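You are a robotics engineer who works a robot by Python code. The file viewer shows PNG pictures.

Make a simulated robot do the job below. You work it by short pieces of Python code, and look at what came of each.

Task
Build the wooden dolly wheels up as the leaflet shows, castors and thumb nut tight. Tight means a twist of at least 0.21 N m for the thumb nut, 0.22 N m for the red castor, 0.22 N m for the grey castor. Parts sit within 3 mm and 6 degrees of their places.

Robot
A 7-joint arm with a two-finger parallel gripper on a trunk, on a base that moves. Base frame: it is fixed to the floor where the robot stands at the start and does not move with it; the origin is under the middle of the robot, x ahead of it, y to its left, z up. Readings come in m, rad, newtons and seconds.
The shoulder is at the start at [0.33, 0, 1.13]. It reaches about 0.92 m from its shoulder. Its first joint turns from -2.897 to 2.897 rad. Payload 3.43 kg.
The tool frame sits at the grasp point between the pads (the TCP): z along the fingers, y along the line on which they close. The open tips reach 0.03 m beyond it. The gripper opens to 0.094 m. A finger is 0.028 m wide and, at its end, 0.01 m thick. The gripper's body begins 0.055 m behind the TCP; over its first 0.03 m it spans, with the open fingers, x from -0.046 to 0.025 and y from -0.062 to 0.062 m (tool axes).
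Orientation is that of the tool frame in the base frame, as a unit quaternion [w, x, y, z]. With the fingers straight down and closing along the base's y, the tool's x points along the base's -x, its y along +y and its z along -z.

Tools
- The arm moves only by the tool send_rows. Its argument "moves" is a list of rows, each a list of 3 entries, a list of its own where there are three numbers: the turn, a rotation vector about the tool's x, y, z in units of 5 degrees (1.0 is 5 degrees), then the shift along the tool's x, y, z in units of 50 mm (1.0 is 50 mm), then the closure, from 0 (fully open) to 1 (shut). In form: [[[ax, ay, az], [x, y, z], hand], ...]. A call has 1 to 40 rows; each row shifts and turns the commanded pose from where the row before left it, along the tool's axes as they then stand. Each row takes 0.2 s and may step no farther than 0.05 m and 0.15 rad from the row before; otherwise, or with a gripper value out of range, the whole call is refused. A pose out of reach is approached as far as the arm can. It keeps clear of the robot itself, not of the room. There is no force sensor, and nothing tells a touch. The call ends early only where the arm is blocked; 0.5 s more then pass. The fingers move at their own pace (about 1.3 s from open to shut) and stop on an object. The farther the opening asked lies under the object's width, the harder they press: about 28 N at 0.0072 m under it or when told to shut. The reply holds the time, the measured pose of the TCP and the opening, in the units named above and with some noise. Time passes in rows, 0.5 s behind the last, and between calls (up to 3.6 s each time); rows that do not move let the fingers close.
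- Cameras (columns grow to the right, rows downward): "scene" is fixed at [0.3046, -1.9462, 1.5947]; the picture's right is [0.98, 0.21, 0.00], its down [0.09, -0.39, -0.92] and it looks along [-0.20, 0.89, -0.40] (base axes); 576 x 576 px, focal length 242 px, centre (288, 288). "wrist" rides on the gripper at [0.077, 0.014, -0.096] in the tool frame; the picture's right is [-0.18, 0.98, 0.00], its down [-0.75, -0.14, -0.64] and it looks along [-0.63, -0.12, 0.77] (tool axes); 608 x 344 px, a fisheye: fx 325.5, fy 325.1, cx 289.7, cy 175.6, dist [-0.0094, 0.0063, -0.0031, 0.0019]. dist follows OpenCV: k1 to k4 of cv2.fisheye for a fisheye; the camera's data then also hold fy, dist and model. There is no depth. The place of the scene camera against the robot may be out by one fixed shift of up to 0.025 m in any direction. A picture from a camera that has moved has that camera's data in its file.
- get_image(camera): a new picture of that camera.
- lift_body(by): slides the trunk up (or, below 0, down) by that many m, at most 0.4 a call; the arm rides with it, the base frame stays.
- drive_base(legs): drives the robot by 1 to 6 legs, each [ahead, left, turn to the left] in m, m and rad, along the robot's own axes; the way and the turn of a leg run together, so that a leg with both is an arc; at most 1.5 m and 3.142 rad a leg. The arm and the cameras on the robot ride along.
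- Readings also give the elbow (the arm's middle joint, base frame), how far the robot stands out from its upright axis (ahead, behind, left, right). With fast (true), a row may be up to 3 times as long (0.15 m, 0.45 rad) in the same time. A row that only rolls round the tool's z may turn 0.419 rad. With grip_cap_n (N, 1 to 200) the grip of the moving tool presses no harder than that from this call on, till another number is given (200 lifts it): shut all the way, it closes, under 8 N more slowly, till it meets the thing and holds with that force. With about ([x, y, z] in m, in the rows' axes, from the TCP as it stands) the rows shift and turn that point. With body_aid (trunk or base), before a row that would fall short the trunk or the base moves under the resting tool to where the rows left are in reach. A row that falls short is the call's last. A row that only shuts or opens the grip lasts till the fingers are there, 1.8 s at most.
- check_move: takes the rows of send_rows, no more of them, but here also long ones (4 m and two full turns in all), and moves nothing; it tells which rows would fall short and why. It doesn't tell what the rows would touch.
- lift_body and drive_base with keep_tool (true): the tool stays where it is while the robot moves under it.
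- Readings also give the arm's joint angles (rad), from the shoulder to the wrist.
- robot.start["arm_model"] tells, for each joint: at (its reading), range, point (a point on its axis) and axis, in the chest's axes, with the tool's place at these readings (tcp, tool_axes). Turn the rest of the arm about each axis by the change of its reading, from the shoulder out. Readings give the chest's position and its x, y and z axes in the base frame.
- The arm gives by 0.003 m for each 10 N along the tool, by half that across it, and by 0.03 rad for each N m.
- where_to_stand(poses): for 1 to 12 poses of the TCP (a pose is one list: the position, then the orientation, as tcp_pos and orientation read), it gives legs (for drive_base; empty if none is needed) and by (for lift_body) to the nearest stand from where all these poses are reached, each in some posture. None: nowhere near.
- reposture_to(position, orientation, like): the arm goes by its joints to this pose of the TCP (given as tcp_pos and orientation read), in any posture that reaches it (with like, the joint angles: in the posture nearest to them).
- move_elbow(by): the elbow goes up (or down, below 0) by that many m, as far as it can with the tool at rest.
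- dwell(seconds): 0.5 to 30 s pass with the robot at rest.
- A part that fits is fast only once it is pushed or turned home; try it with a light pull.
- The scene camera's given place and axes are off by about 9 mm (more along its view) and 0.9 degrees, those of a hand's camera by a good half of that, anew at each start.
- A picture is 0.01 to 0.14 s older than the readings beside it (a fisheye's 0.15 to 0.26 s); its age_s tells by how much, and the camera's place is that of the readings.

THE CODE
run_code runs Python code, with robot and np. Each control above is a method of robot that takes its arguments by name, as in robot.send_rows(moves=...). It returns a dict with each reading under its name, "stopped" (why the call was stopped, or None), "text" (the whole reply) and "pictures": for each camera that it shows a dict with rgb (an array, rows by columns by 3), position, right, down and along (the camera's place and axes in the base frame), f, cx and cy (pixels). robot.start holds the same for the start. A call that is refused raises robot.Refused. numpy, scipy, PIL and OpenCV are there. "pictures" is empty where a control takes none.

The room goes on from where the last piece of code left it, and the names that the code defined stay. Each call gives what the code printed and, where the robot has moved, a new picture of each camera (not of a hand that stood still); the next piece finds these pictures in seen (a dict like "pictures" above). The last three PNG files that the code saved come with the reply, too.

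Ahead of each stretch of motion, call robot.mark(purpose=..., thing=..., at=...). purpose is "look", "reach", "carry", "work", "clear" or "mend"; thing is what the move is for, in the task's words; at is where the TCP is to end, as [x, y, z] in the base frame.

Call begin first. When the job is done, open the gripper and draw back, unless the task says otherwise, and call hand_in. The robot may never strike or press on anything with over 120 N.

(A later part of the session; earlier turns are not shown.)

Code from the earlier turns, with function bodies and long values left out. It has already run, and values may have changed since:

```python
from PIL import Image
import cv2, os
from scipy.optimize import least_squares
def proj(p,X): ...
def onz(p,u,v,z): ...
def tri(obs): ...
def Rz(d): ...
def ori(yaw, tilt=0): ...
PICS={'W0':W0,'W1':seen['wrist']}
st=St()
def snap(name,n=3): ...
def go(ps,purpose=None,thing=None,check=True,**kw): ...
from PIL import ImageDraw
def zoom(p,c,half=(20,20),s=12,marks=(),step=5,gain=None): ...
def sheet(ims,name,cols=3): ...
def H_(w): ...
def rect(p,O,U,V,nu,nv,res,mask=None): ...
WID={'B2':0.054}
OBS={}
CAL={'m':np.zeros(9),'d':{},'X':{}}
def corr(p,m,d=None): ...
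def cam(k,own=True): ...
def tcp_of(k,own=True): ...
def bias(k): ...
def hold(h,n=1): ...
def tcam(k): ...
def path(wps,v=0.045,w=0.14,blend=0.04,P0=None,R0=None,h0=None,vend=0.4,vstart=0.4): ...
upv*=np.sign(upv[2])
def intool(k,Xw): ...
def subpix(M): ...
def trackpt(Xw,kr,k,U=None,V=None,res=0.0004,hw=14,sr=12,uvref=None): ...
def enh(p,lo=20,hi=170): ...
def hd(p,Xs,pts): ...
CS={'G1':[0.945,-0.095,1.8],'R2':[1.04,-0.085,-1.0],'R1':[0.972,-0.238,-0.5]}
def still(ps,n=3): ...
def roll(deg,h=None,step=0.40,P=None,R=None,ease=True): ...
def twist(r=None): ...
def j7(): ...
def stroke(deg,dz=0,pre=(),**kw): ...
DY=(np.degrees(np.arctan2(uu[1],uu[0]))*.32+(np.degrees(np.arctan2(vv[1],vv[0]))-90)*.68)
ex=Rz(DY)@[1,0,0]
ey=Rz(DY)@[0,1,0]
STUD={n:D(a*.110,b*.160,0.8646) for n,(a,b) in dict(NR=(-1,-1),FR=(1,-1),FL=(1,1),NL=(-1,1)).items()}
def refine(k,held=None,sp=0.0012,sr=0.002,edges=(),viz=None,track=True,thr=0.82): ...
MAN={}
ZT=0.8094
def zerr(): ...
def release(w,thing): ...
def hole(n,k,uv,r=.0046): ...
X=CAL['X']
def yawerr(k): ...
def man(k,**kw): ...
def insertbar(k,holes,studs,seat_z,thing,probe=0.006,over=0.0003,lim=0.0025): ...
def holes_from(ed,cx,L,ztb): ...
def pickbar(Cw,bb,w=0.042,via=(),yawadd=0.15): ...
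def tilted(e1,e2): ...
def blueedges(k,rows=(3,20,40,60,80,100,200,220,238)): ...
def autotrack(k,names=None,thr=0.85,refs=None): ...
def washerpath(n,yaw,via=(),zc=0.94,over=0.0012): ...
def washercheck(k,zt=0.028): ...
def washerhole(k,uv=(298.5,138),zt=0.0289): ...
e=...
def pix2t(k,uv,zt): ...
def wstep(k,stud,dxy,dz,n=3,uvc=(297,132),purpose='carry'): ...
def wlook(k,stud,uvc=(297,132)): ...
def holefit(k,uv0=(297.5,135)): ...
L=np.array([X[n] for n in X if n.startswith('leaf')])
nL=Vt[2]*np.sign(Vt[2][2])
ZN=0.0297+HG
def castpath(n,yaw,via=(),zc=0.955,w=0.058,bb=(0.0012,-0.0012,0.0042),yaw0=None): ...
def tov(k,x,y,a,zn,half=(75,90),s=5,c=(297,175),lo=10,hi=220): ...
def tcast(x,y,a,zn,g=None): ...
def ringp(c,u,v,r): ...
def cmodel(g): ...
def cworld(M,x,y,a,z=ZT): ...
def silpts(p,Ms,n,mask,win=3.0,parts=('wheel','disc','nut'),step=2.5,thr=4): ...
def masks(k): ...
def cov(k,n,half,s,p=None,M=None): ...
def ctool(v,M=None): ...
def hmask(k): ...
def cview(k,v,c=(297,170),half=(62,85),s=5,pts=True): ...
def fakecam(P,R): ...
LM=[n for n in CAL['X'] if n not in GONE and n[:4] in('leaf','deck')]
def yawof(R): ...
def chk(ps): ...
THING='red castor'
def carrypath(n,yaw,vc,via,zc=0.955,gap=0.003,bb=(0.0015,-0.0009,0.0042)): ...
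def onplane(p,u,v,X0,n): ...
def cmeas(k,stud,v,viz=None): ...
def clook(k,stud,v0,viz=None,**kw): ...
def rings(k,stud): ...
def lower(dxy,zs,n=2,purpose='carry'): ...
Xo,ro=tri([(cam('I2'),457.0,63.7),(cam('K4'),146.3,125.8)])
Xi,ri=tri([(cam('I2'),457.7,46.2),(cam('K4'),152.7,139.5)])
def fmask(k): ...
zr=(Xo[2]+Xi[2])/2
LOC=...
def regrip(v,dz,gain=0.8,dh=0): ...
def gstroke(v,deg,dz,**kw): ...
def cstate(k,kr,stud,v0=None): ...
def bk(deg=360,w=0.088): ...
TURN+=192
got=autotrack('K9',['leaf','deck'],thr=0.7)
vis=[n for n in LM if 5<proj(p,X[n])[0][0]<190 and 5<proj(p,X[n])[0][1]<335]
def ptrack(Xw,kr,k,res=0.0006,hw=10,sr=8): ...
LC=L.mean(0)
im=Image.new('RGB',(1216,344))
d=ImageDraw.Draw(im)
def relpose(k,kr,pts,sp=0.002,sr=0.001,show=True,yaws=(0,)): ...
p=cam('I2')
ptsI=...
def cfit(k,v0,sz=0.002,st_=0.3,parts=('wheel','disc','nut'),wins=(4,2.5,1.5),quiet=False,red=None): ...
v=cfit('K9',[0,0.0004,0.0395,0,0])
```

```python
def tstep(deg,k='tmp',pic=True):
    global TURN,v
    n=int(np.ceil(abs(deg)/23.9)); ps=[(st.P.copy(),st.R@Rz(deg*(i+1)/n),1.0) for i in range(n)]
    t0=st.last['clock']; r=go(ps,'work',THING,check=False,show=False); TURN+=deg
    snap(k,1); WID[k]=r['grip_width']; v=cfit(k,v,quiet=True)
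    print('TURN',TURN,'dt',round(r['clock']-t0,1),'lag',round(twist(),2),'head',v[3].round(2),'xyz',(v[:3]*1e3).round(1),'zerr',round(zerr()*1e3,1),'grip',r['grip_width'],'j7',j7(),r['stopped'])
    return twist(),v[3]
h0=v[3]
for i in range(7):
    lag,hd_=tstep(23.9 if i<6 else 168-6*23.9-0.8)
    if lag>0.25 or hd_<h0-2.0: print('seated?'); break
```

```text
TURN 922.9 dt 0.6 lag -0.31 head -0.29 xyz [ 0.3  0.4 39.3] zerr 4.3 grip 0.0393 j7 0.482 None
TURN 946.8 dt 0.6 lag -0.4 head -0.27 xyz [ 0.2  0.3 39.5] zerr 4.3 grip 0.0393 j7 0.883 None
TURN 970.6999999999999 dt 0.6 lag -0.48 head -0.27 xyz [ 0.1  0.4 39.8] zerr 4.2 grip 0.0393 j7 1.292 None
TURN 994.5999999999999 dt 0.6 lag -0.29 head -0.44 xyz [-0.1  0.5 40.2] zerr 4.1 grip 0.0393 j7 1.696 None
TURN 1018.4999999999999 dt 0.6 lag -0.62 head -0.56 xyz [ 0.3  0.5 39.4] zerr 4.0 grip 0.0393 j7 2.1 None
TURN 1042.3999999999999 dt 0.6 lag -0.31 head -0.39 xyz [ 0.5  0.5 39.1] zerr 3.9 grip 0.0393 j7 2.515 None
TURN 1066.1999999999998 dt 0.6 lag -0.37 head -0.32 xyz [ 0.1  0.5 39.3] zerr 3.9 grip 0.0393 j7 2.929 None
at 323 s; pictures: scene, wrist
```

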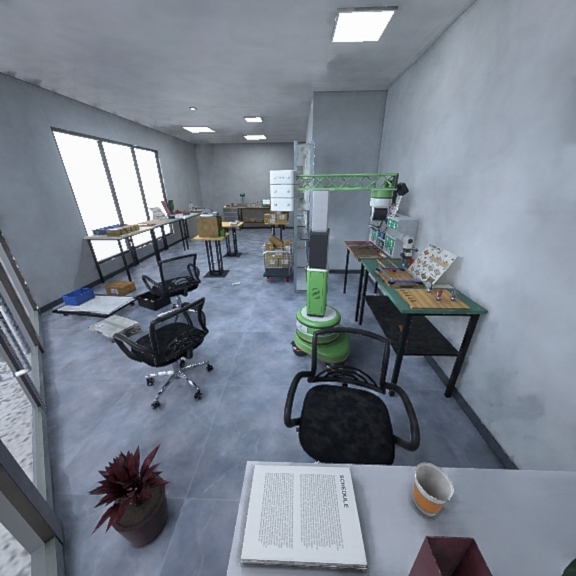

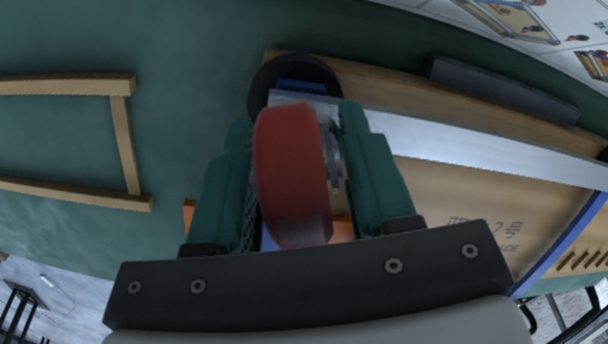

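```python
bk(359.2)
v=cstate('K10','K6','FL')
assert abs(v[0])<0.002 and abs(v[1])<0.002 and abs(v[3])<5
r=go(regrip(v,-0.0004),'work',THING,check=False,show=False)
snap('tmp',1); WID['tmp']=r['grip_width']; v=cfit('tmp',[0,0.0004,v[2],v[3],0]); h0=v[3]
for i in range(15):
    lag,hd_=tstep(23.9)
    if lag>0.0 or hd_<h0-1.5: print('seated?'); break
```

```text
back 359.2 t 328.5 err [-1.4 -0.3  4.3] lag -0.27 grip 0.0881 j7 -3.011 None
K10 castor mm [ 1.35 -0.66 40.36] head/tilt [-0.73 -0.05] sd [0.13 0.05 0.18] [0.17 0.14] n {'wheel': 88, 'disc': 31} med 0.27
K10 n 10 of 24 med 0.18 sd [0.12 0.1  0.23] rot [-0.03  0.01 -0.08] tcp [0.8421 0.3386 0.895 ] bias [-0.2  -2.8   5.64]
TURN 1066.1999999999998 socket z 0.85462 stud in tool [ 1.62 -1.9  30.39]
tmp castor mm [-0.85  0.31 39.6 ] head/tilt [-0.57 -0.07] sd [0.17 0.05 0.27] [0.2  0.15] n {'wheel': 58, 'disc': 14} med 0.28
TURN 1090.1 dt 0.6 lag -0.25 head -0.43 xyz [-0.6  0.2 39.2] zerr 4.0 grip 0.0391 j7 -2.637 None
TURN 1114.0 dt 0.8 lag -0.38 head -0.6 xyz [-0.7  0.2 39.6] zerr 3.0 grip 0.0391 j7 -2.26 None
TURN 1137.9 dt 0.5 lag -0.33 head -0.09 xyz [-1.   0.3 40.2] zerr 2.9 grip 0.0391 j7 -1.88 None
TURN 1161.8000000000002 dt 0.6 lag -0.15 head -0.18 xyz [-0.8  0.3 39.7] zerr 3.4 grip 0.0391 j7 -1.501 None
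TURN 1185.7000000000003 dt 0.7 lag -0.56 head -0.18 xyz [-0.9  0.4 39.9] zerr 3.3 grip 0.0391 j7 -1.1 None
TURN 1209.6000000000004 dt 0.7 lag -0.27 head -0.54 xyz [ 0.2  0.4 40.4] zerr 4.7 grip 0.0391 j7 -0.717 None
TURN 1233.5000000000005 dt 0.6 lag -0.68 head -0.4 xyz [-0.2  0.2 39.8] zerr 4.6 grip 0.0391 j7 -0.323 None
TURN 1257.4000000000005 dt 0.6 lag -0.32 head -0.34 xyz [-0.5  0.2 39.7] zerr 4.2 grip 0.0391 j7 0.075 None
TURN 1281.3000000000006 dt 0.5 lag -0.19 head -0.35 xyz [-0.5  0.1 39.7] zerr 4.1 grip 0.0391 j7 0.469 None
TURN 1305.2000000000007 dt 0.7 lag -0.36 head -0.03 xyz [-0.9 -0.  40.1] zerr 3.3 grip 0.0391 j7 0.88 None
TURN 1329.1000000000008 dt 0.5 lag -0.1 head -0.45 xyz [-1.   0.1 40.2] zerr 3.2 grip 0.0391 j7 1.276 None
TURN 1353.000000000001 dt 0.7 lag -0.52 head -0.46 xyz [-0.8  0.2 39.8] zerr 2.8 grip 0.0391 j7 1.689 None
TURN 1376.900000000001 dt 0.5 lag -0.44 head -0.66 xyz [-0.8  0.2 39.9] zerr 2.8 grip 0.0391 j7 2.1 None
TURN 1400.800000000001 dt 0.7 lag -0.5 head -0.5 xyz [-0.5  0.2 39.3] zerr 3.6 grip 0.0391 j7 2.508 None
TURN 1424.7000000000012 dt 1.1 lag -0.49 head -0.79 xyz [-0.6  0.2 39.2] zerr 3.5 grip 0.0391 j7 2.918 None
at 340 s; pictures: scene, wrist
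```

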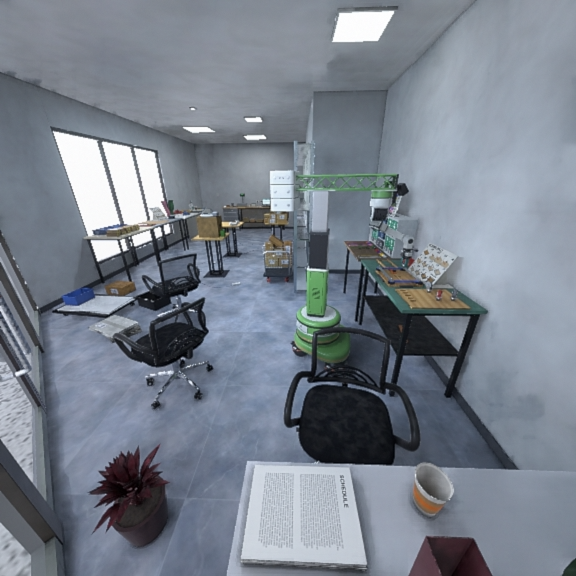

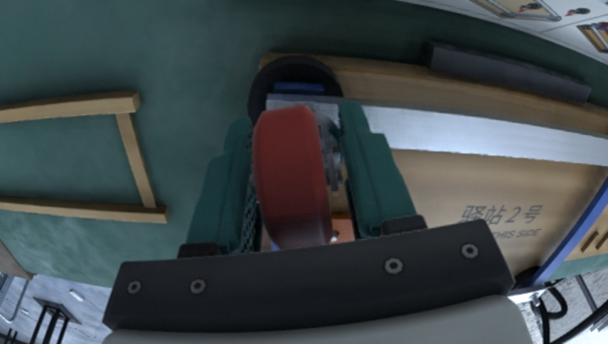

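```python
snap('K11'); WID['K11']=st.last['grip_width']; v=cfit('K11',v)
relpose('K11','K7',LOC['FL'],yaws=(0,1.5,3)); print('socket z',tcp_of('K11')[0][2]-v[2])
sheet([zoom(enh(tcam('K7'),5,150),(300,130),(60,60),7,[],step=10),zoom(enh(tcam('K11'),5,150),(300,130),(60,60),7,[],step=10)],'a.png')
```

```text
K11 castor mm [-0.57  0.25 39.13] head/tilt [-0.77 -0.02] sd [0.24 0.06 0.42] [0.21 0.14] n {'wheel': 52, 'disc': 14, 'nut': 1} med 0.25
K11 n 11 of 24 med 0.09 sd [0.11 0.08 0.12] rot [ 0.07 -0.06 -0.23] tcp [0.8435 0.34   0.8929] bias [ 0.36 -2.64  3.97]
socket z 0.8537778515970266
at 340 s; pictures: a.png
```

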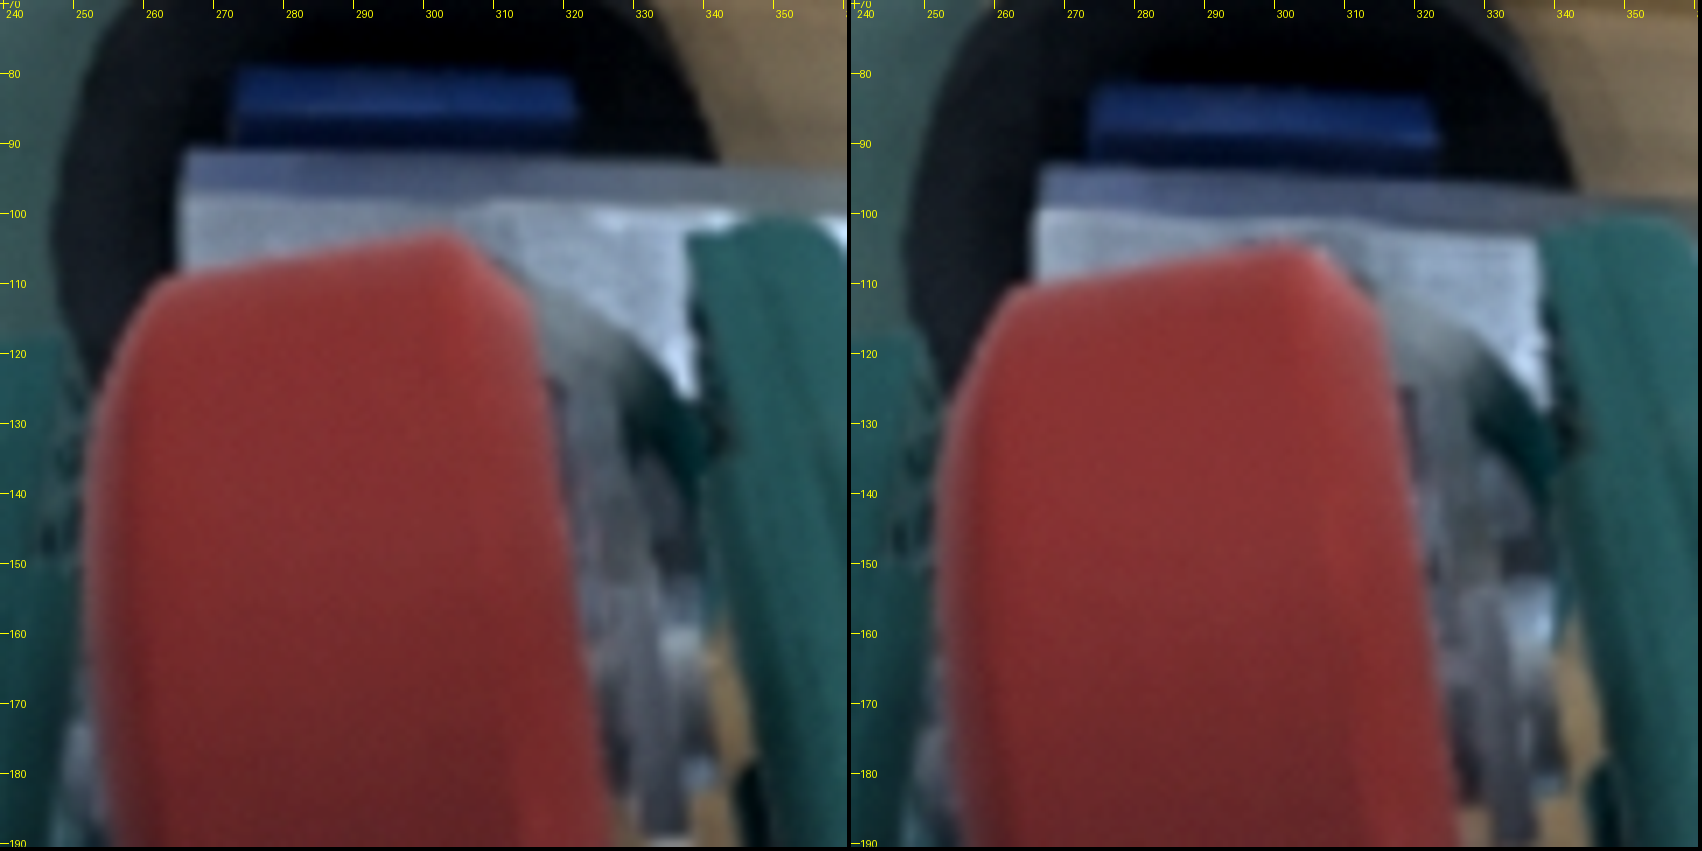

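```python
bk(358.5)
v=cstate('K12','K6','FL')
assert abs(v[0])<0.0025 and abs(v[1])<0.0025 and abs(v[3])<5
r=go(regrip(v,-0.0008,gain=0.6),'work',THING,check=False,show=False)
snap('tmp',1); WID['tmp']=r['grip_width']; v=cfit('tmp',[0,0.0004,v[2],v[3],0]); h0=v[3]
for i in range(15):
    lag,hd_=tstep(23.9)
    if lag>0.1 or hd_<h0-1.5: print('seated?'); break
```

```text
back 358.5 t 345.7 err [0.2 0.5 5.4] lag -0.51 grip 0.0879 j7 -3.012 None
K12 castor mm [-0.15  0.94 42.01] head/tilt [-1.97  0.07] sd [0.13 0.06 0.2 ] [0.17 0.14] n {'wheel': 77, 'disc': 27} med 0.21
K12 n 10 of 24 med 0.1 sd [0.1  0.09 0.12] rot [-0.04 -0.04 -0.06] tcp [0.8431 0.3408 0.8963] bias [-0.02 -1.8   7.38]
TURN 1424.7000000000012 socket z 0.85432 stud in tool [-0.15 -0.27 31.73]
tmp castor mm [-1.07  0.31 41.38] head/tilt [-2.41 -0.1 ] sd [0.15 0.06 0.22] [0.24 0.17] n {'wheel': 61, 'disc': 13} med 0.3
TURN 1448.6000000000013 dt 0.7 lag 0.1 head -1.45 xyz [-0.4  0.1 40.4] zerr 5.4 grip 0.0393 j7 -2.637 None
TURN 1472.5000000000014 dt 0.5 lag 0.9 head -1.5 xyz [-0.8  0.1 41.5] zerr 5.3 grip 0.0393 j7 -2.278 None
seated?
at 349 s; pictures: scene, wrist
```

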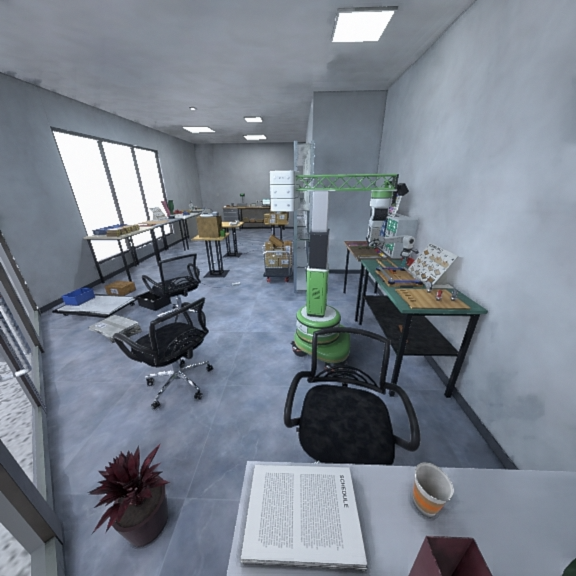

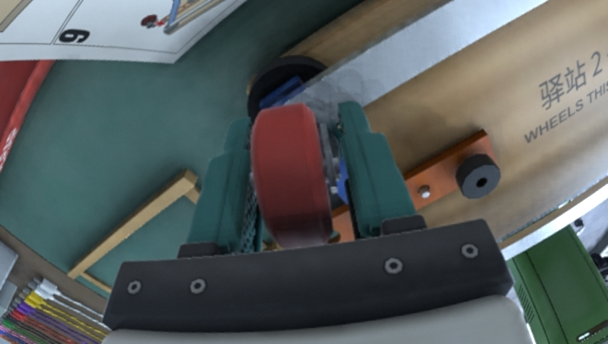

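```python
r=go(hold(1.0,2),check=False)
print('lag',twist())
snap('K13'); WID['K13']=st.last['grip_width']; v=cfit('K13',v)
r=go(hold(1.0,1),check=False,show=False); print('lag',twist(),r['joint angles'])
```

```text
t 349.5 tcp [0.8437, 0.3402, 0.8934] err mm [ 0.4 -2.1  5.3] deg [ 0.09 -0.14  0.2 ] grip 0.0393 q [-1.674, 0.787, 1.299, 1.36, -0.752, -1.606, -2.267] elbow [0.5299, 0.236, 1.1129] chest [0.5202, -0.0367, 1.3678]
lag 0.20228952537027475
K13 castor mm [-0.53  0.07 41.2 ] head/tilt [-1.51  0.3 ] sd [0.17 0.06 0.23] [0.21 0.24] n {'wheel': 61, 'disc': 14} med 0.42
lag 0.09034610820539181 [-1.674, 0.787, 1.3, 1.36, -0.754, -1.606, -2.265]
at 350 s; pictures: scene, wrist
```

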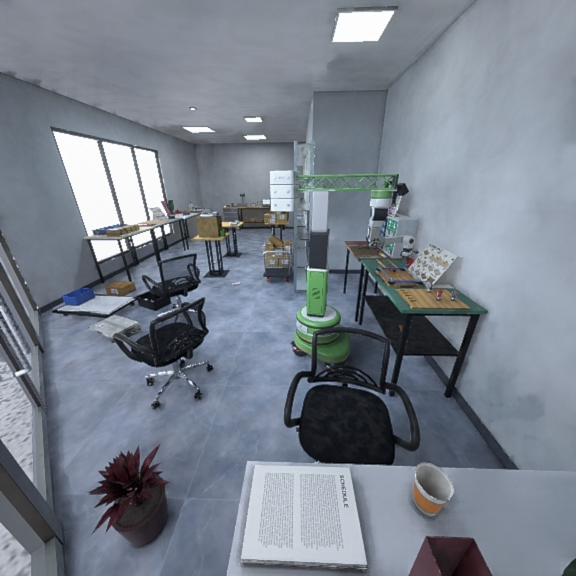

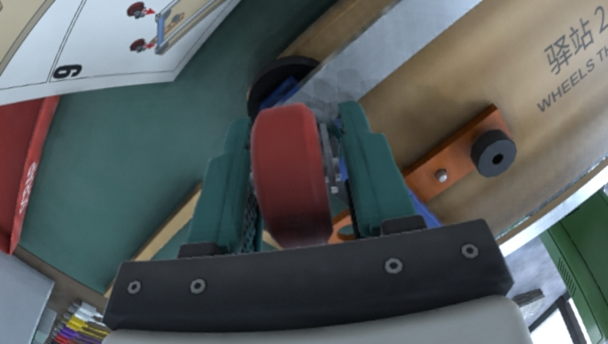

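```python
def fstep(deg,k='tmp'):
    global TURN,v
    n=int(np.ceil(abs(deg)/12.1)); ps=still([(st.P.copy(),st.R@Rz(deg*(i+1)/n),1.0) for i in range(n)],2)
    r=go(ps,'work',THING,check=False,show=False); TURN+=deg
    snap(k,2); WID[k]=r['grip_width']; v=cfit(k,v,quiet=True)
    print('TURN',round(TURN),'lag',round(twist(),2),'head',v[3].round(2),'xyz',(v[:3]*1e3).round(1),'zerr',round(zerr()*1e3,1),'grip',r['grip_width'],'j7',j7(),r['stopped'])
    return twist(),v[3]
fstep(12)
```

```text
TURN 1485 lag 0.55 head -3.31 xyz [-1.1  0.1 41.6] zerr 4.8 grip 0.0388 j7 -2.086 None
at 351 s; pictures: scene, wrist
```

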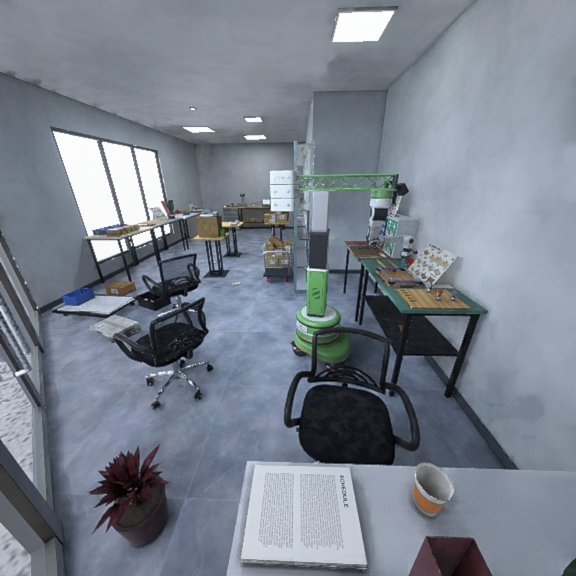

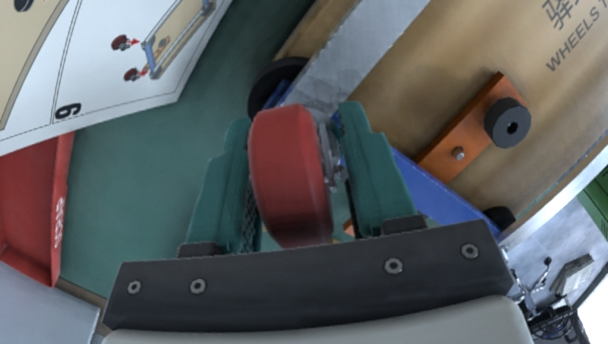

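```python
release(0.058,THING)
def castpath2(n,yaw,via,z0=0.98,zc=0.945,w=0.058,bb=(0.0005,-0.0014,0.0042)):
    G=np.r_[CS[n][:2],ZT+ZN]-bb; h=H_(w); R=ori(yaw)
    wps=[(np.r_[st.P[:2],z0],None,h)]+[(np.array(P),None if y is None else ori(y),h) for P,y in via]+[(np.r_[G[:2],zc],R,h),(G+[0,0,0.012],R,h)]
    return still(path(wps,blend=0.025,vend=0.5)+[(G+[0,0,0.004],R,h),(G,R,h)])
yaw=np.degrees(CS['R1'][2])+180
ps=castpath2('R1',yaw,[((0.912,-0.03,0.965),92)])
for p in ps[:6]: print(p[0].round(3),round(yawof(p[1])))
r=go(ps,'reach','red castor')
snap('M0'); WID['M0']=st.last['grip_width']
v=cfit('M0',[0,0,0.04,0,0],wins=(7,4,2.5,1.5))
sheet([cview('M0',v,s=5)],'a.png')
```

```text
[0.843 0.342 0.905] 143
[0.843 0.342 0.94 ] 143
[0.846 0.33  0.977] 142
[0.853 0.288 0.978] 136
[0.861 0.246 0.976] 130
[0.869 0.204 0.974] 124
t 356.3 tcp [0.9643, -0.241, 0.848] err mm [-1.  -1.4  3.1] deg [ 0.03  0.16 -0.1 ] grip 0.0579 q [-0.394, 0.799, 1.431, 1.283, -0.796, -1.47, -2.021] elbow [0.7833, 0.0307, 1.1145] chest [0.5212, -0.0372, 1.3683]
M0 castor mm [-0.84 -0.34 41.55] head/tilt [ 0.7  -0.04] sd [0.16 0.07 0.25] [0.24 0.14] n {'wheel': 60, 'disc': 21} med 0.27
at 356 s; pictures: scene, wrist, a.png
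```

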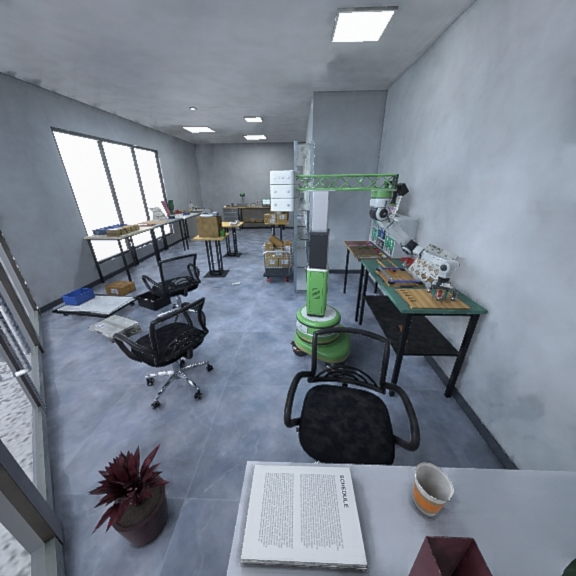

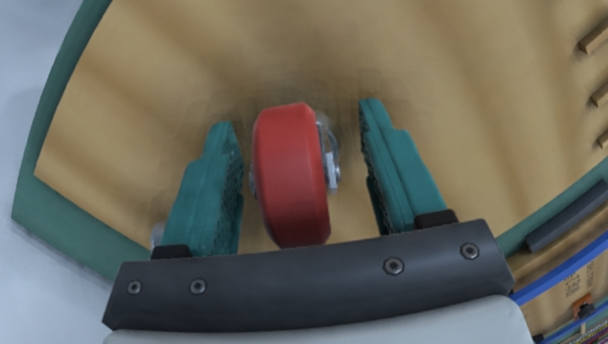

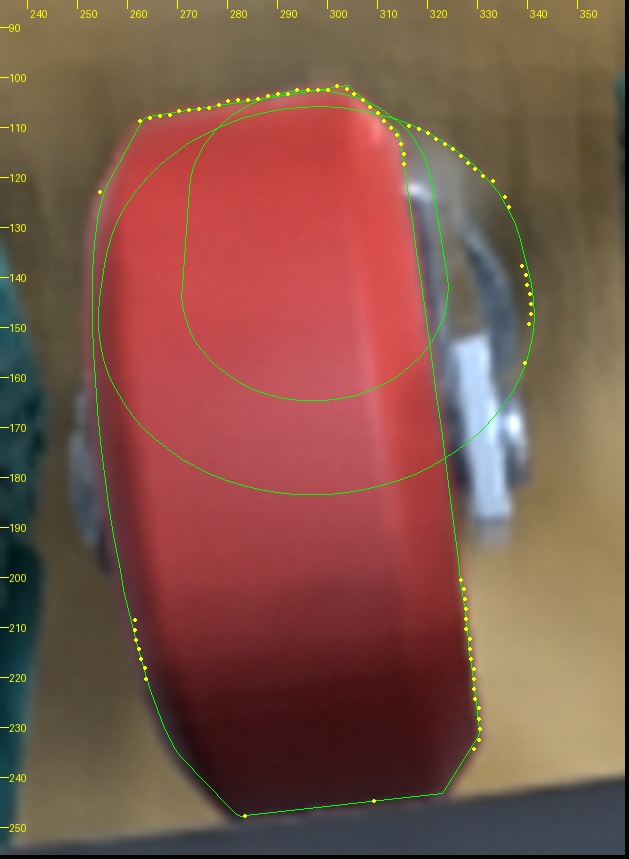

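```python
v=cfit('M0',[0,0,0.04,0.7,0],wins=(4,3,2),red=False)
P=st.P+st.R@np.array([0.8*(v[0]+0.0002),0.8*(v[1]-0.00035),0]); R=st.R@Rz(v[3])
r=go([(P,R,H_(0.05))]+[(P,R,1.0)]*3,'reach','red castor',check=False)
snap('M1'); WID['M1']=st.last['grip_width']
v=cfit('M1',[0,0.0003,v[2],0,0],wins=(3,2.5,2),red=False); vc=v.copy()
sheet([cview('M1',v,s=5)],'a.png')
```

```text
M0 castor mm [-0.18 -0.32 40.37] head/tilt [ 0.29 -0.03] sd [0.12 0.05 0.17] [0.14 0.13] n {'wheel': 94, 'disc': 22} med 0.23
t 357.6 tcp [0.9647, -0.241, 0.8481] err mm [-1.  -1.2  3.2] deg [ 0.03  0.16 -0.32] grip 0.0391 q [-0.393, 0.801, 1.429, 1.281, -0.796, -1.468, -2.011] elbow [0.7833, 0.0307, 1.1145] chest [0.5211, -0.0372, 1.3684]
M1 castor mm [ 0.16  0.41 39.82] head/tilt [-0.01  0.03] sd [0.13 0.05 0.19] [0.17 0.13] n {'wheel': 69, 'disc': 13} med 0.16
at 358 s; pictures: scene, wrist, a.png
```

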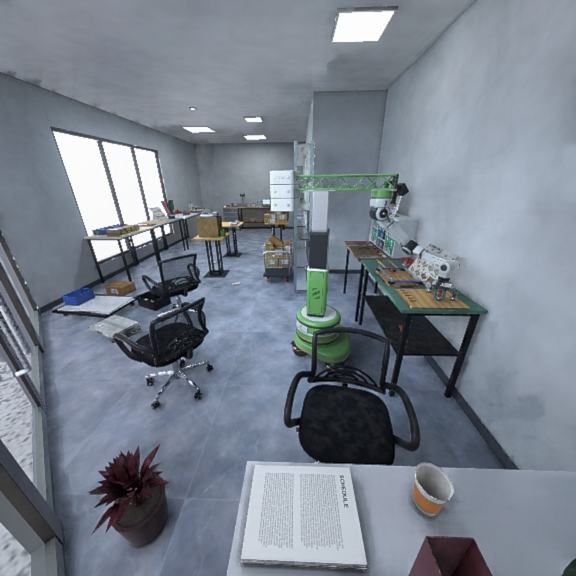

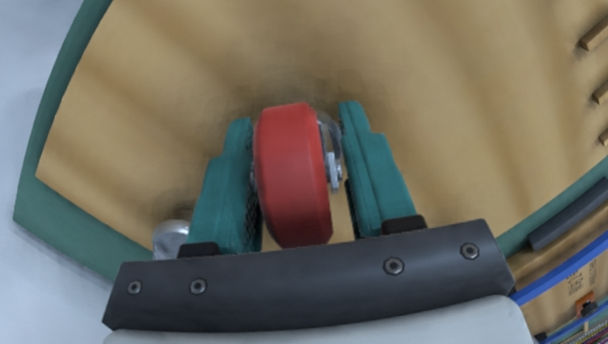

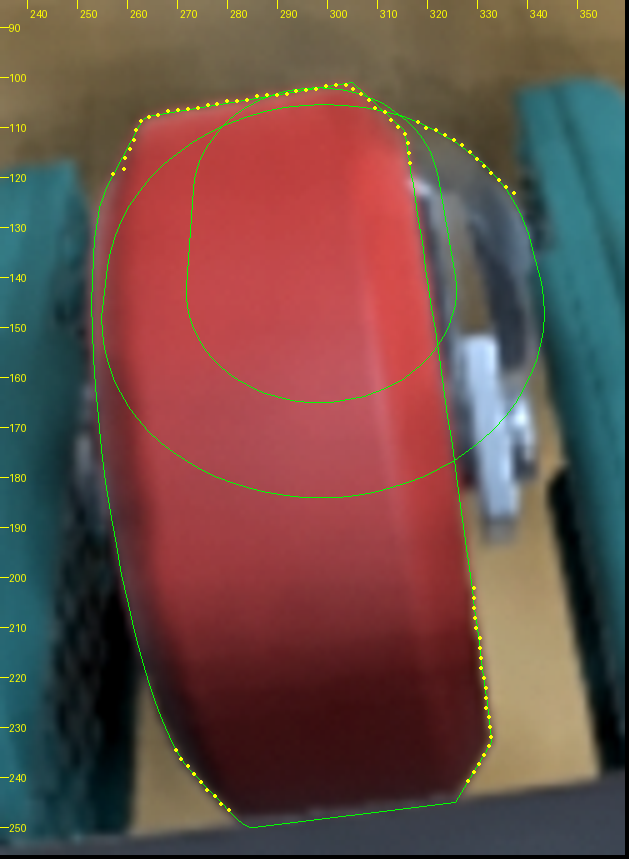

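```python
T=STUD['NL']+[0,0,0.033]
pz=[(st.P+[0,0,0.11],st.R,1),(T+[0,0,0.05],ori(11),1),(T,ori(11),1)]+[(T,ori(11-28*i),1) for i in range(1,7)]+[(T,ori(-157+30*i),1) for i in range(1,13)]
print(chk(pz))
ps=carrypath('NL',DY,vc,[],zc=0.95,bb=(0.0018,-0.0005,0.0038))
r=go(ps,'carry',THING)
snap('M2'); WID['M2']=st.last['grip_width']; v=cfit('M2',vc,sz=0.0003)
s,nb=cmeas('M2','NL',v,viz='b.png')
tp=tcam('M2')
sheet([zoom(enh(tp,10,200),(297,90),(60,50),7,[]),zoom(enh(tp,10,200),(297,90),(60,50),7,rings('M2','NL')[:1])],'a.png')
```

```text
every row is in reach
t 362.5 tcp [0.6261, 0.2984, 0.9068] err mm [ 0.6 -0.6  3.2] deg [ 0.34  0.03 -0.03] grip 0.0391 q [-2.08, 1.491, 2.264, 1.836, -1.258, -0.934, -0.079] elbow [0.3657, 0.2961, 1.3181] chest [0.5199, -0.0375, 1.3703]
M2 castor mm [-0.27  0.32 40.17] head/tilt [ 0.07 -0.06] sd [0.14 0.06 0.21] [0.17 0.16] n {'wheel': 63, 'disc': 10} med 0.19
M2 pts 7 med 0.03 edge pts 0 med - d [-0.11 -0.52  0.23] [-0. -0. -0.] sd [1.25 0.91 1.09] bias [ 1.52 -0.72  3.67]
stud in tool [-0.1   0.45 42.69] stud - socket mouth [0.2  0.13 2.52] socket z 0.8671
at 363 s; pictures: scene, wrist, b.png, a.png
```

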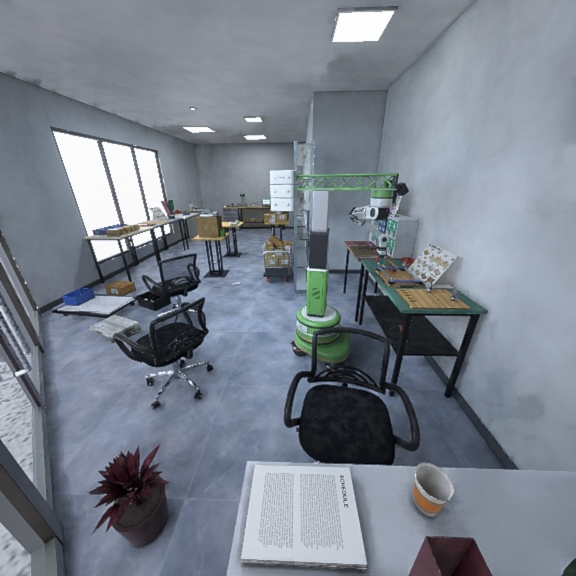

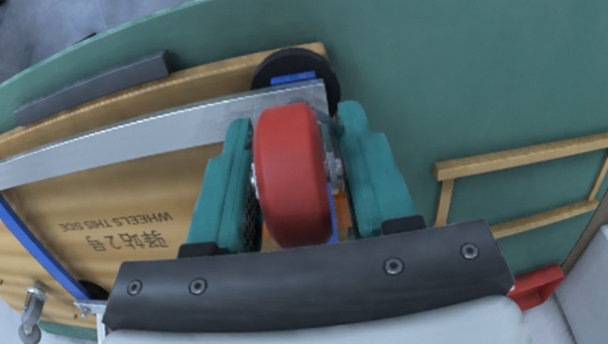

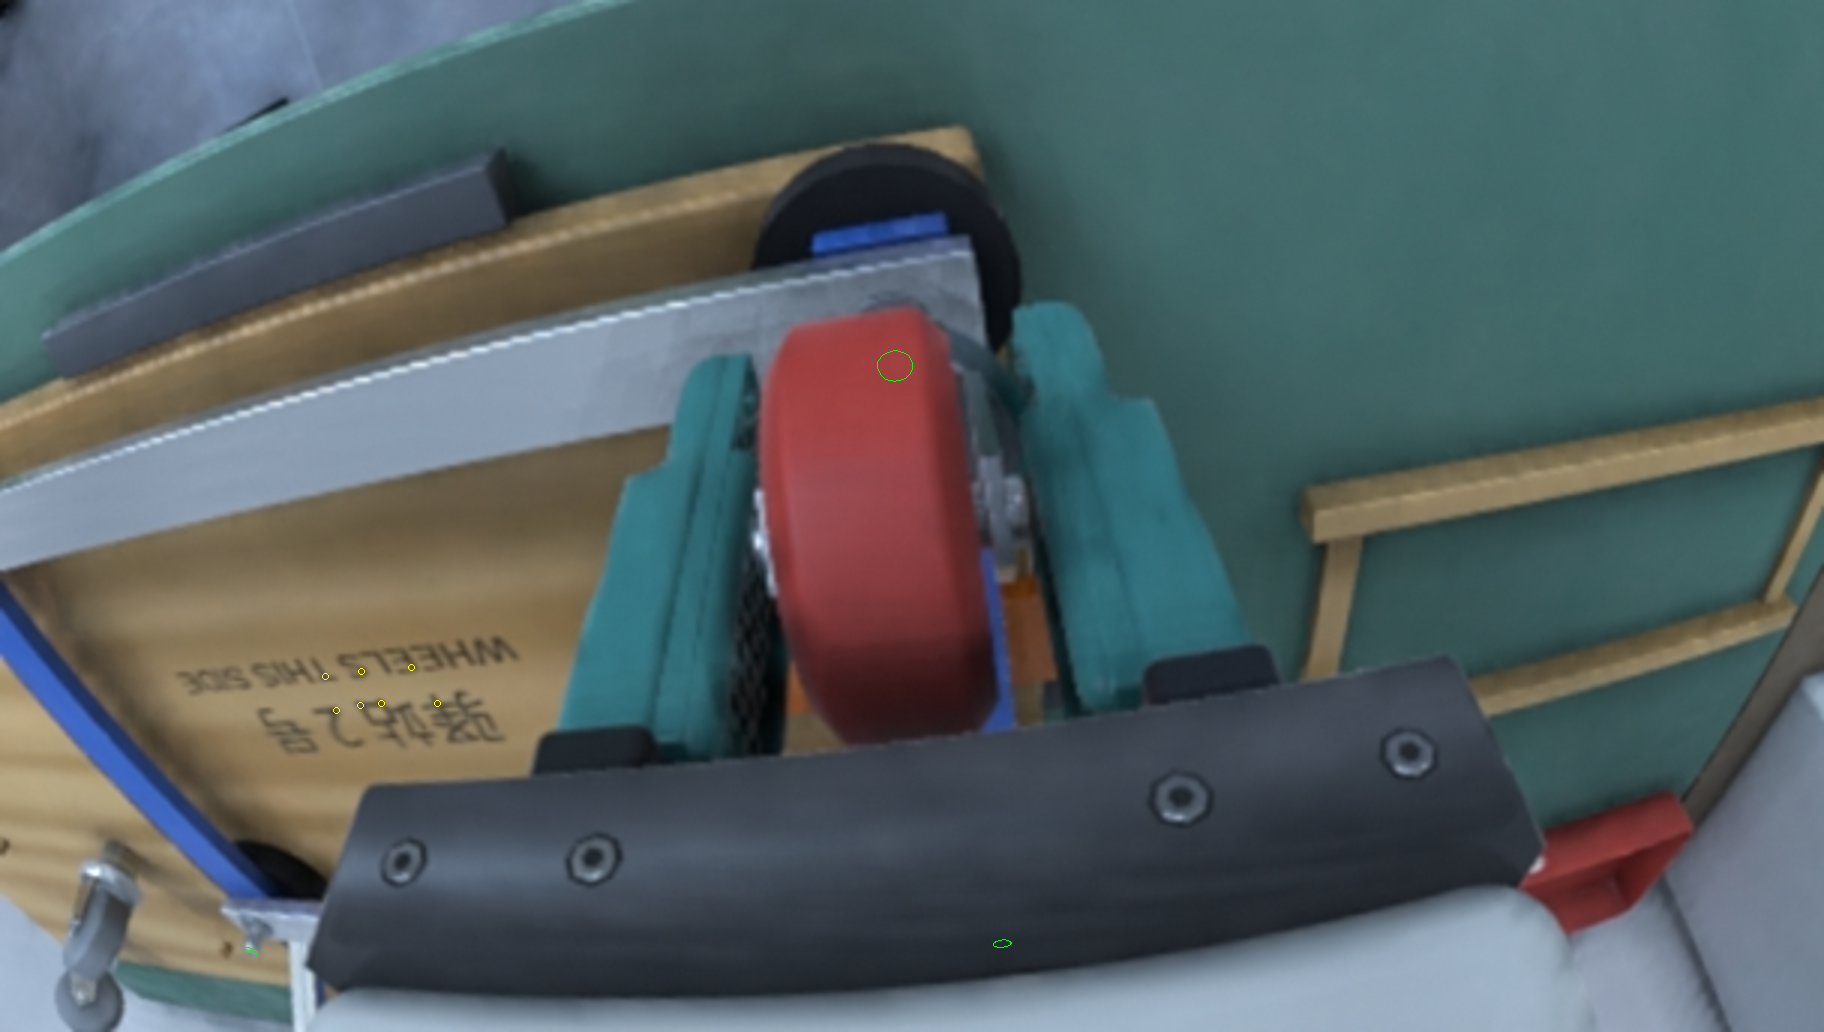

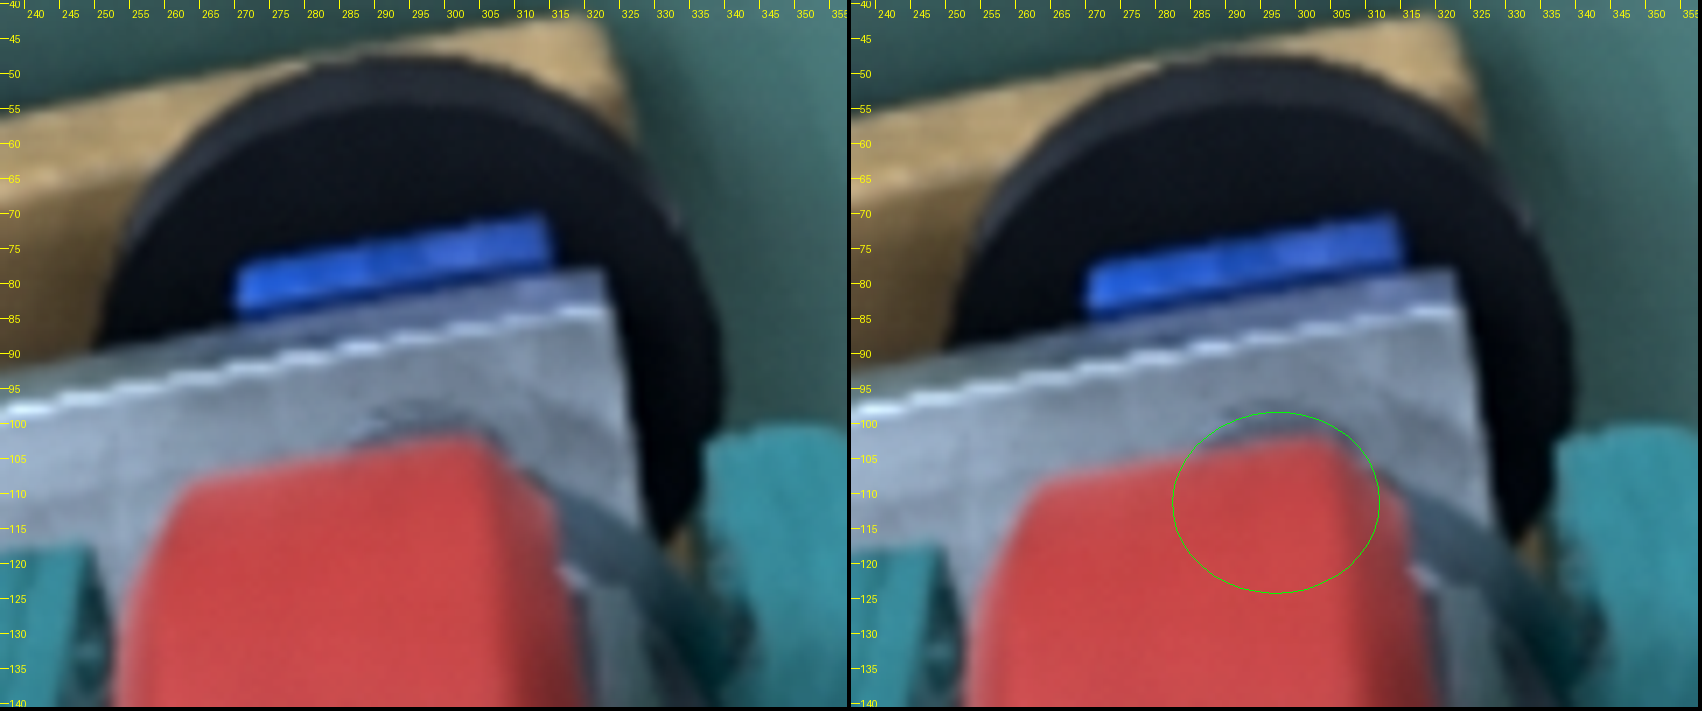

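```python
e0=zerr()
lower((0.0002,0),[0.001,0.0025,0.0045,0.0065],n=0)
print('load',(zerr()-e0)*1e3)
if zerr()-e0<0.002: lower((0,0),[0.0018,0.003,0.004],n=3)
snap('M3'); WID['M3']=st.last['grip_width']; v=cfit('M3',vc); s,nb=cmeas('M3','NL',v)
sheet([zoom(enh(cam('K7'),5,150),(160,212),(30,25),9,[]),zoom(enh(cam('M2'),10,200),(447,172),(30,25),9,[]),zoom(enh(cam('M3'),10,200),(450,177),(30,25),9,[])],'a.png')
```

```text
t 363.6 tcp [0.6247, 0.2996, 0.9012] err mm [-0.6  0.6  4.1] deg [ 0.34  0.03 -0.03] grip 0.0391 q [-2.079, 1.478, 2.271, 1.822, -1.25, -0.927, -0.073] elbow [0.3668, 0.2939, 1.3116] chest [0.5199, -0.0375, 1.3703]
load 0.8999999999999009
t 364.9 tcp [0.626, 0.2988, 0.8975] err mm [ 0.7 -0.2  4.4] deg [ 0.24 -0.09 -0.03] grip 0.0391 q [-2.077, 1.471, 2.272, 1.813, -1.248, -0.927, -0.072] elbow [0.3684, 0.2978, 1.3089] chest [0.5198, -0.0376, 1.3703]
M3 castor mm [-0.39  0.41 40.38] head/tilt [-0.25 -0.05] sd [0.21 0.06 0.39] [0.18 0.16] n {'wheel': 58, 'disc': 10} med 0.22
M3 pts 3 med 0.03 edge pts 0 med - d [ 0.38 -0.04  0.54] [-0.   -0.01  0.  ] sd [1.35 1.01 1.15] bias [ 1.34 -0.05  4.81]
stud in tool [-0.35 -0.2  33.33] stud - socket mouth [ 0.06 -0.61 -7.05] socket z 0.8576
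at 365 s; pictures: scene, wrist, a.png
```

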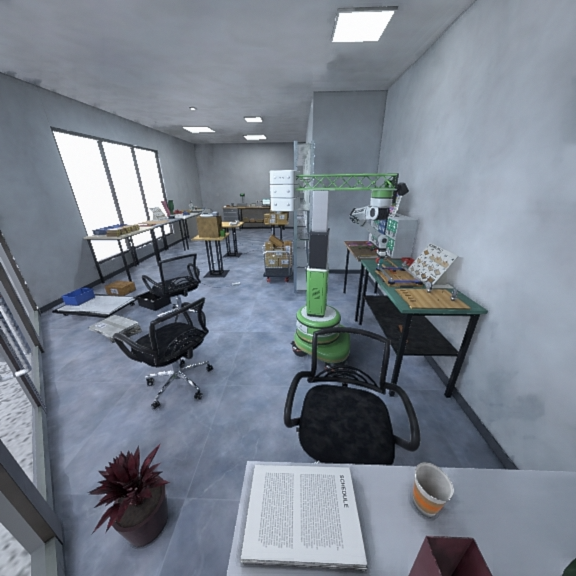

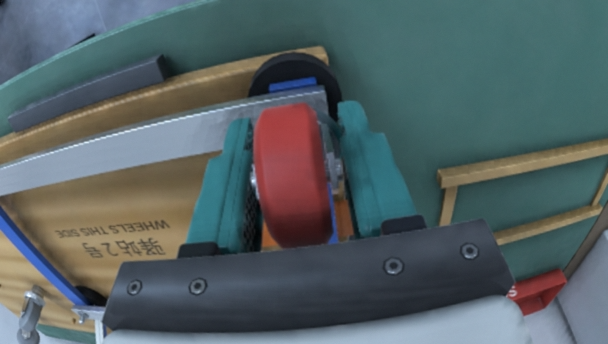

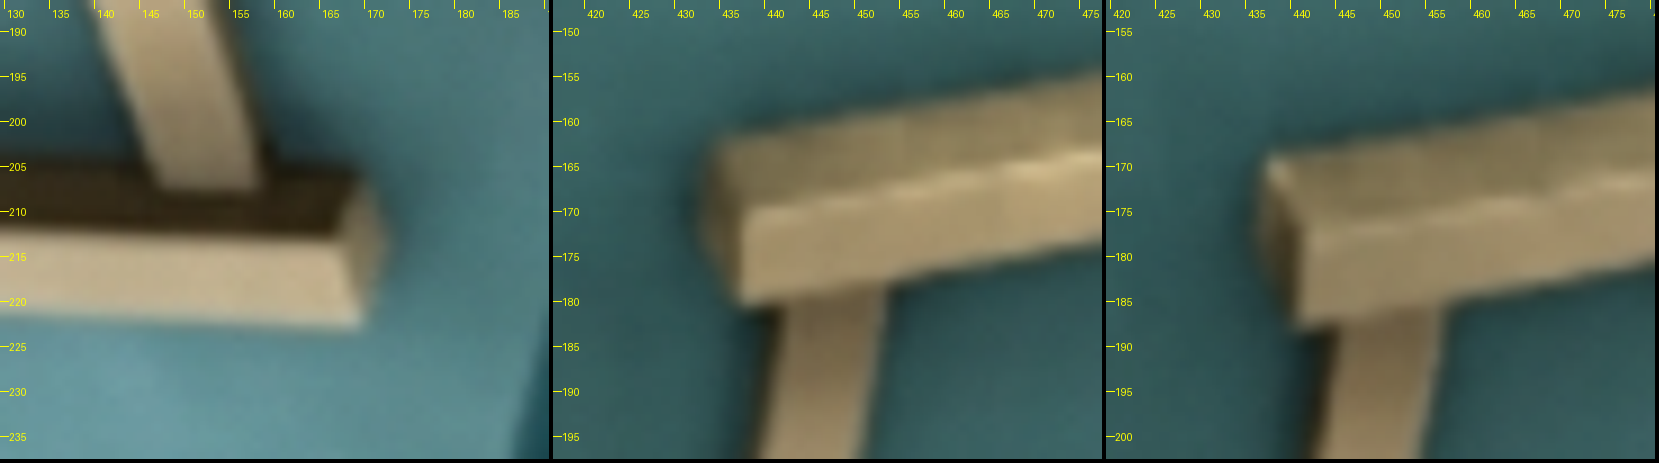

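```python
Ra=onz(cam('K7'),169.8,223.0,zr); Rb=onz(cam('K7'),166.8,213.3,zr); print(Ra,Rb)
print(tri([(cam('K7'),169.8,223.0),(cam('M2'),437.5,169.7)]),tri([(cam('K7'),166.8,213.3),(cam('M2'),437.0,181.0)]))
MAN['M2']={'a':(Ra,np.array([437.5,169.7])),'b':(Rb,np.array([437.0,181.0]))}
refine('M2',sp=0.002,held=[ctool(v)['wheel']]); print('M2 socket z',tcp_of('M2')[0][2]-0.040,intool('M2',STUD['NL']))
p=cam('M2')
LOC['NL']=[onz(p,*uv,z) for uv,z in [((438,171),zr),((440,179),zr),((448,178),zr-.002),((590,205),zr),((163,56),0.826),((168,72),0.826),((20,114),0.826),((322,84),0.8522),((272,79),0.8462),((313,73),0.8462),((320,46),0.806)]]+[X[n] for n in LM if n.startswith('deck')]
relpose('M3','M2',LOC['NL']); print('M3 socket z',tcp_of('M3')[0][2]-0.040,intool('M3',STUD['NL']))
```

```text
[0.6997 0.4206 0.8125] [0.712  0.4228 0.8125]
(array([0.6996, 0.4203, 0.8121]), [array([ 0.4, -0.1]), array([0.4, 0.1])]) (array([0.7118, 0.423 , 0.8124]), [array([-0.2,  0.1]), array([-0.2, -0. ])])
M2 pts 9 med 0.03 edge pts 0 med - d [-0.05 -0.43  0.39] [ 0.02  0.01 -0.04] sd [0.4  0.49 0.43] bias [ 1.58 -0.63  3.82]
M2 socket z 0.8674453599587367 [-0.      0.0004  0.0428]
M3 n 20 of 25 med 0.08 sd [0.11 0.15 0.19] rot [0.05 0.09 0.03] tcp [0.6272 0.2985 0.898 ] bias [ 1.9  -0.51  4.83]
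M3 socket z 0.8579542176887005 [0.0001 0.0003 0.0334]
at 365 s; pictures: none, as the robot has not moved
```

```python
TURN=0
def cyc(deg,dz,k,backdeg=360):
    global TURN,v
    bk(backdeg); snap(k); WID[k]=st.last['grip_width']; v=cfit(k,[0,0.0003,0.040,0,0],wins=(6,4,2.5,2),red=False)
    assert abs(v[0])<0.0028 and abs(v[1])<0.0028 and abs(v[3])<6 and abs(v[2]-0.040)<0.004
    pre=regrip(v,dz,gain=0.5); P,R,_=pre[-1]; ps=pre+roll(deg,h=1.0,P=P,R=R)
    r=go(ps,'work',THING,show=False); TURN+=deg
    print('TURN',TURN,'t',r['clock'],'z',r['tcp_pos'][2],'err',((np.array(r['tcp_pos'])-st.P)*1e3).round(1),'lag deg',round(twist(),2),'grip',r['grip_width'],'j7',j7(),r['stopped'])
r=stroke(168,dz=-0.0006); TURN+=168
cyc(360,-0.001,'M4')
snap('M5'); WID['M5']=st.last['grip_width']; v=cfit('M5',v)
```

```text
stroke 168 t 367.3 z 0.8972 err [1.8 0.6 4.7] lag deg -0.21 grip 0.0391 j7 2.833 None
back 360 t 372.4 err [-0.8  0.9  3.6] lag -0.21 grip 0.0884 j7 -2.726 None
M4 castor mm [ 1.39  1.35 40.1 ] head/tilt [-1.26 -0.39] sd [0.14 0.04 0.15] [0.14 0.25] n {'wheel': 109, 'disc': 24} med 0.28
TURN 528 t 377.9 z 0.8943 err [-0.   0.8  2.8] lag deg -0.45 grip 0.0388 j7 2.833 None
M5 castor mm [ 0.23  0.41 39.2 ] head/tilt [-0.08 -0.35] sd [0.16 0.05 0.27] [0.22 0.13] n {'wheel': 52, 'disc': 14} med 0.17
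at 378 s; pictures: scene, wrist
```

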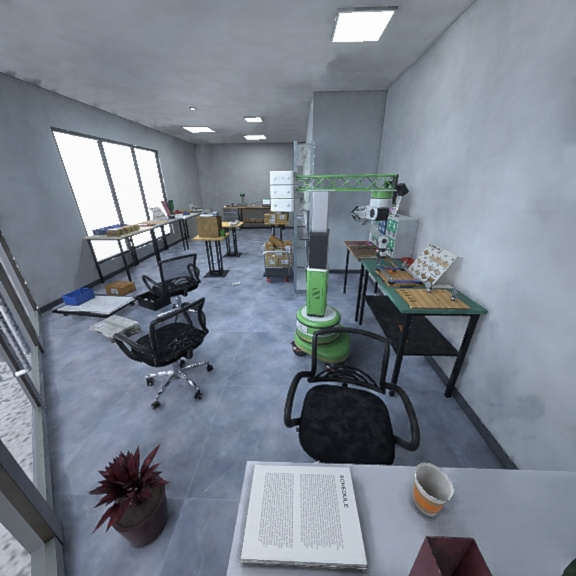

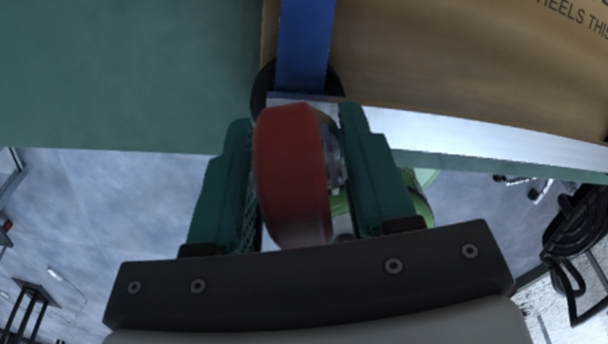

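```python
cyc(360,-0.001,'M6')
cyc(360,-0.0012,'M8')
sheet([zoom(enh(tcam(k),5,150),(300,110),(50,40),6,[],step=10) for k in('M4','M6','M8')],'a.png')
p=cam('M4'); LN=[onz(p,*uv,z) for uv,z in [((268,97),0.8522),((330,93),0.8522),((279,92),0.8462)]]
for k in ('M4','M6','M8'):
    vv=cfit(k,[0,0.0003,0.040,0,0],wins=(6,4,2.5,2),red=False,quiet=True); print(k,(vv[:3]*1e3).round(2),'cmd z',PICS[k]['cmd'][0][2].round(4),'read z',PICS[k]['read']['tcp_pos'][2],'socket',round(tcp_of(k)[0][2]-vv[2],4))
```

```text
back 360 t 382.7 err [-0.3  0.7  3.1] lag 0.13 grip 0.0878 j7 -2.759 None
M6 castor mm [ 0.45  0.09 40.09] head/tilt [-2.47 -0.2 ] sd [0.13 0.06 0.19] [0.17 0.19] n {'wheel': 95, 'disc': 29} med 0.23
TURN 888 t 388.6 z 0.8928 err [-0.1 -0.7  2.3] lag deg 0.02 grip 0.039 j7 2.819 None
back 360 t 393.5 err [-0.3  1.7  3. ] lag -0.09 grip 0.0877 j7 -2.733 None
M8 castor mm [ 0.61 -0.01 38.99] head/tilt [-2.45 -1.23] sd [0.16 0.06 0.23] [0.2  0.28] n {'wheel': 92, 'disc': 28} med 0.44
TURN 1248 t 398.7 z 0.8936 err [ 0.  -0.3  4.3] lag deg -0.45 grip 0.0392 j7 2.824 None
M4 [ 1.39  1.35 40.1 ] cmd z 0.8925 read z 0.8961 socket 0.8563
M6 [ 0.45  0.09 40.09] cmd z 0.8915 read z 0.8946 socket 0.8555
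M8 [ 0.61 -0.01 38.99] cmd z 0.8905 read z 0.8935 socket 0.8555
at 399 s; pictures: scene, wrist, a.png
```

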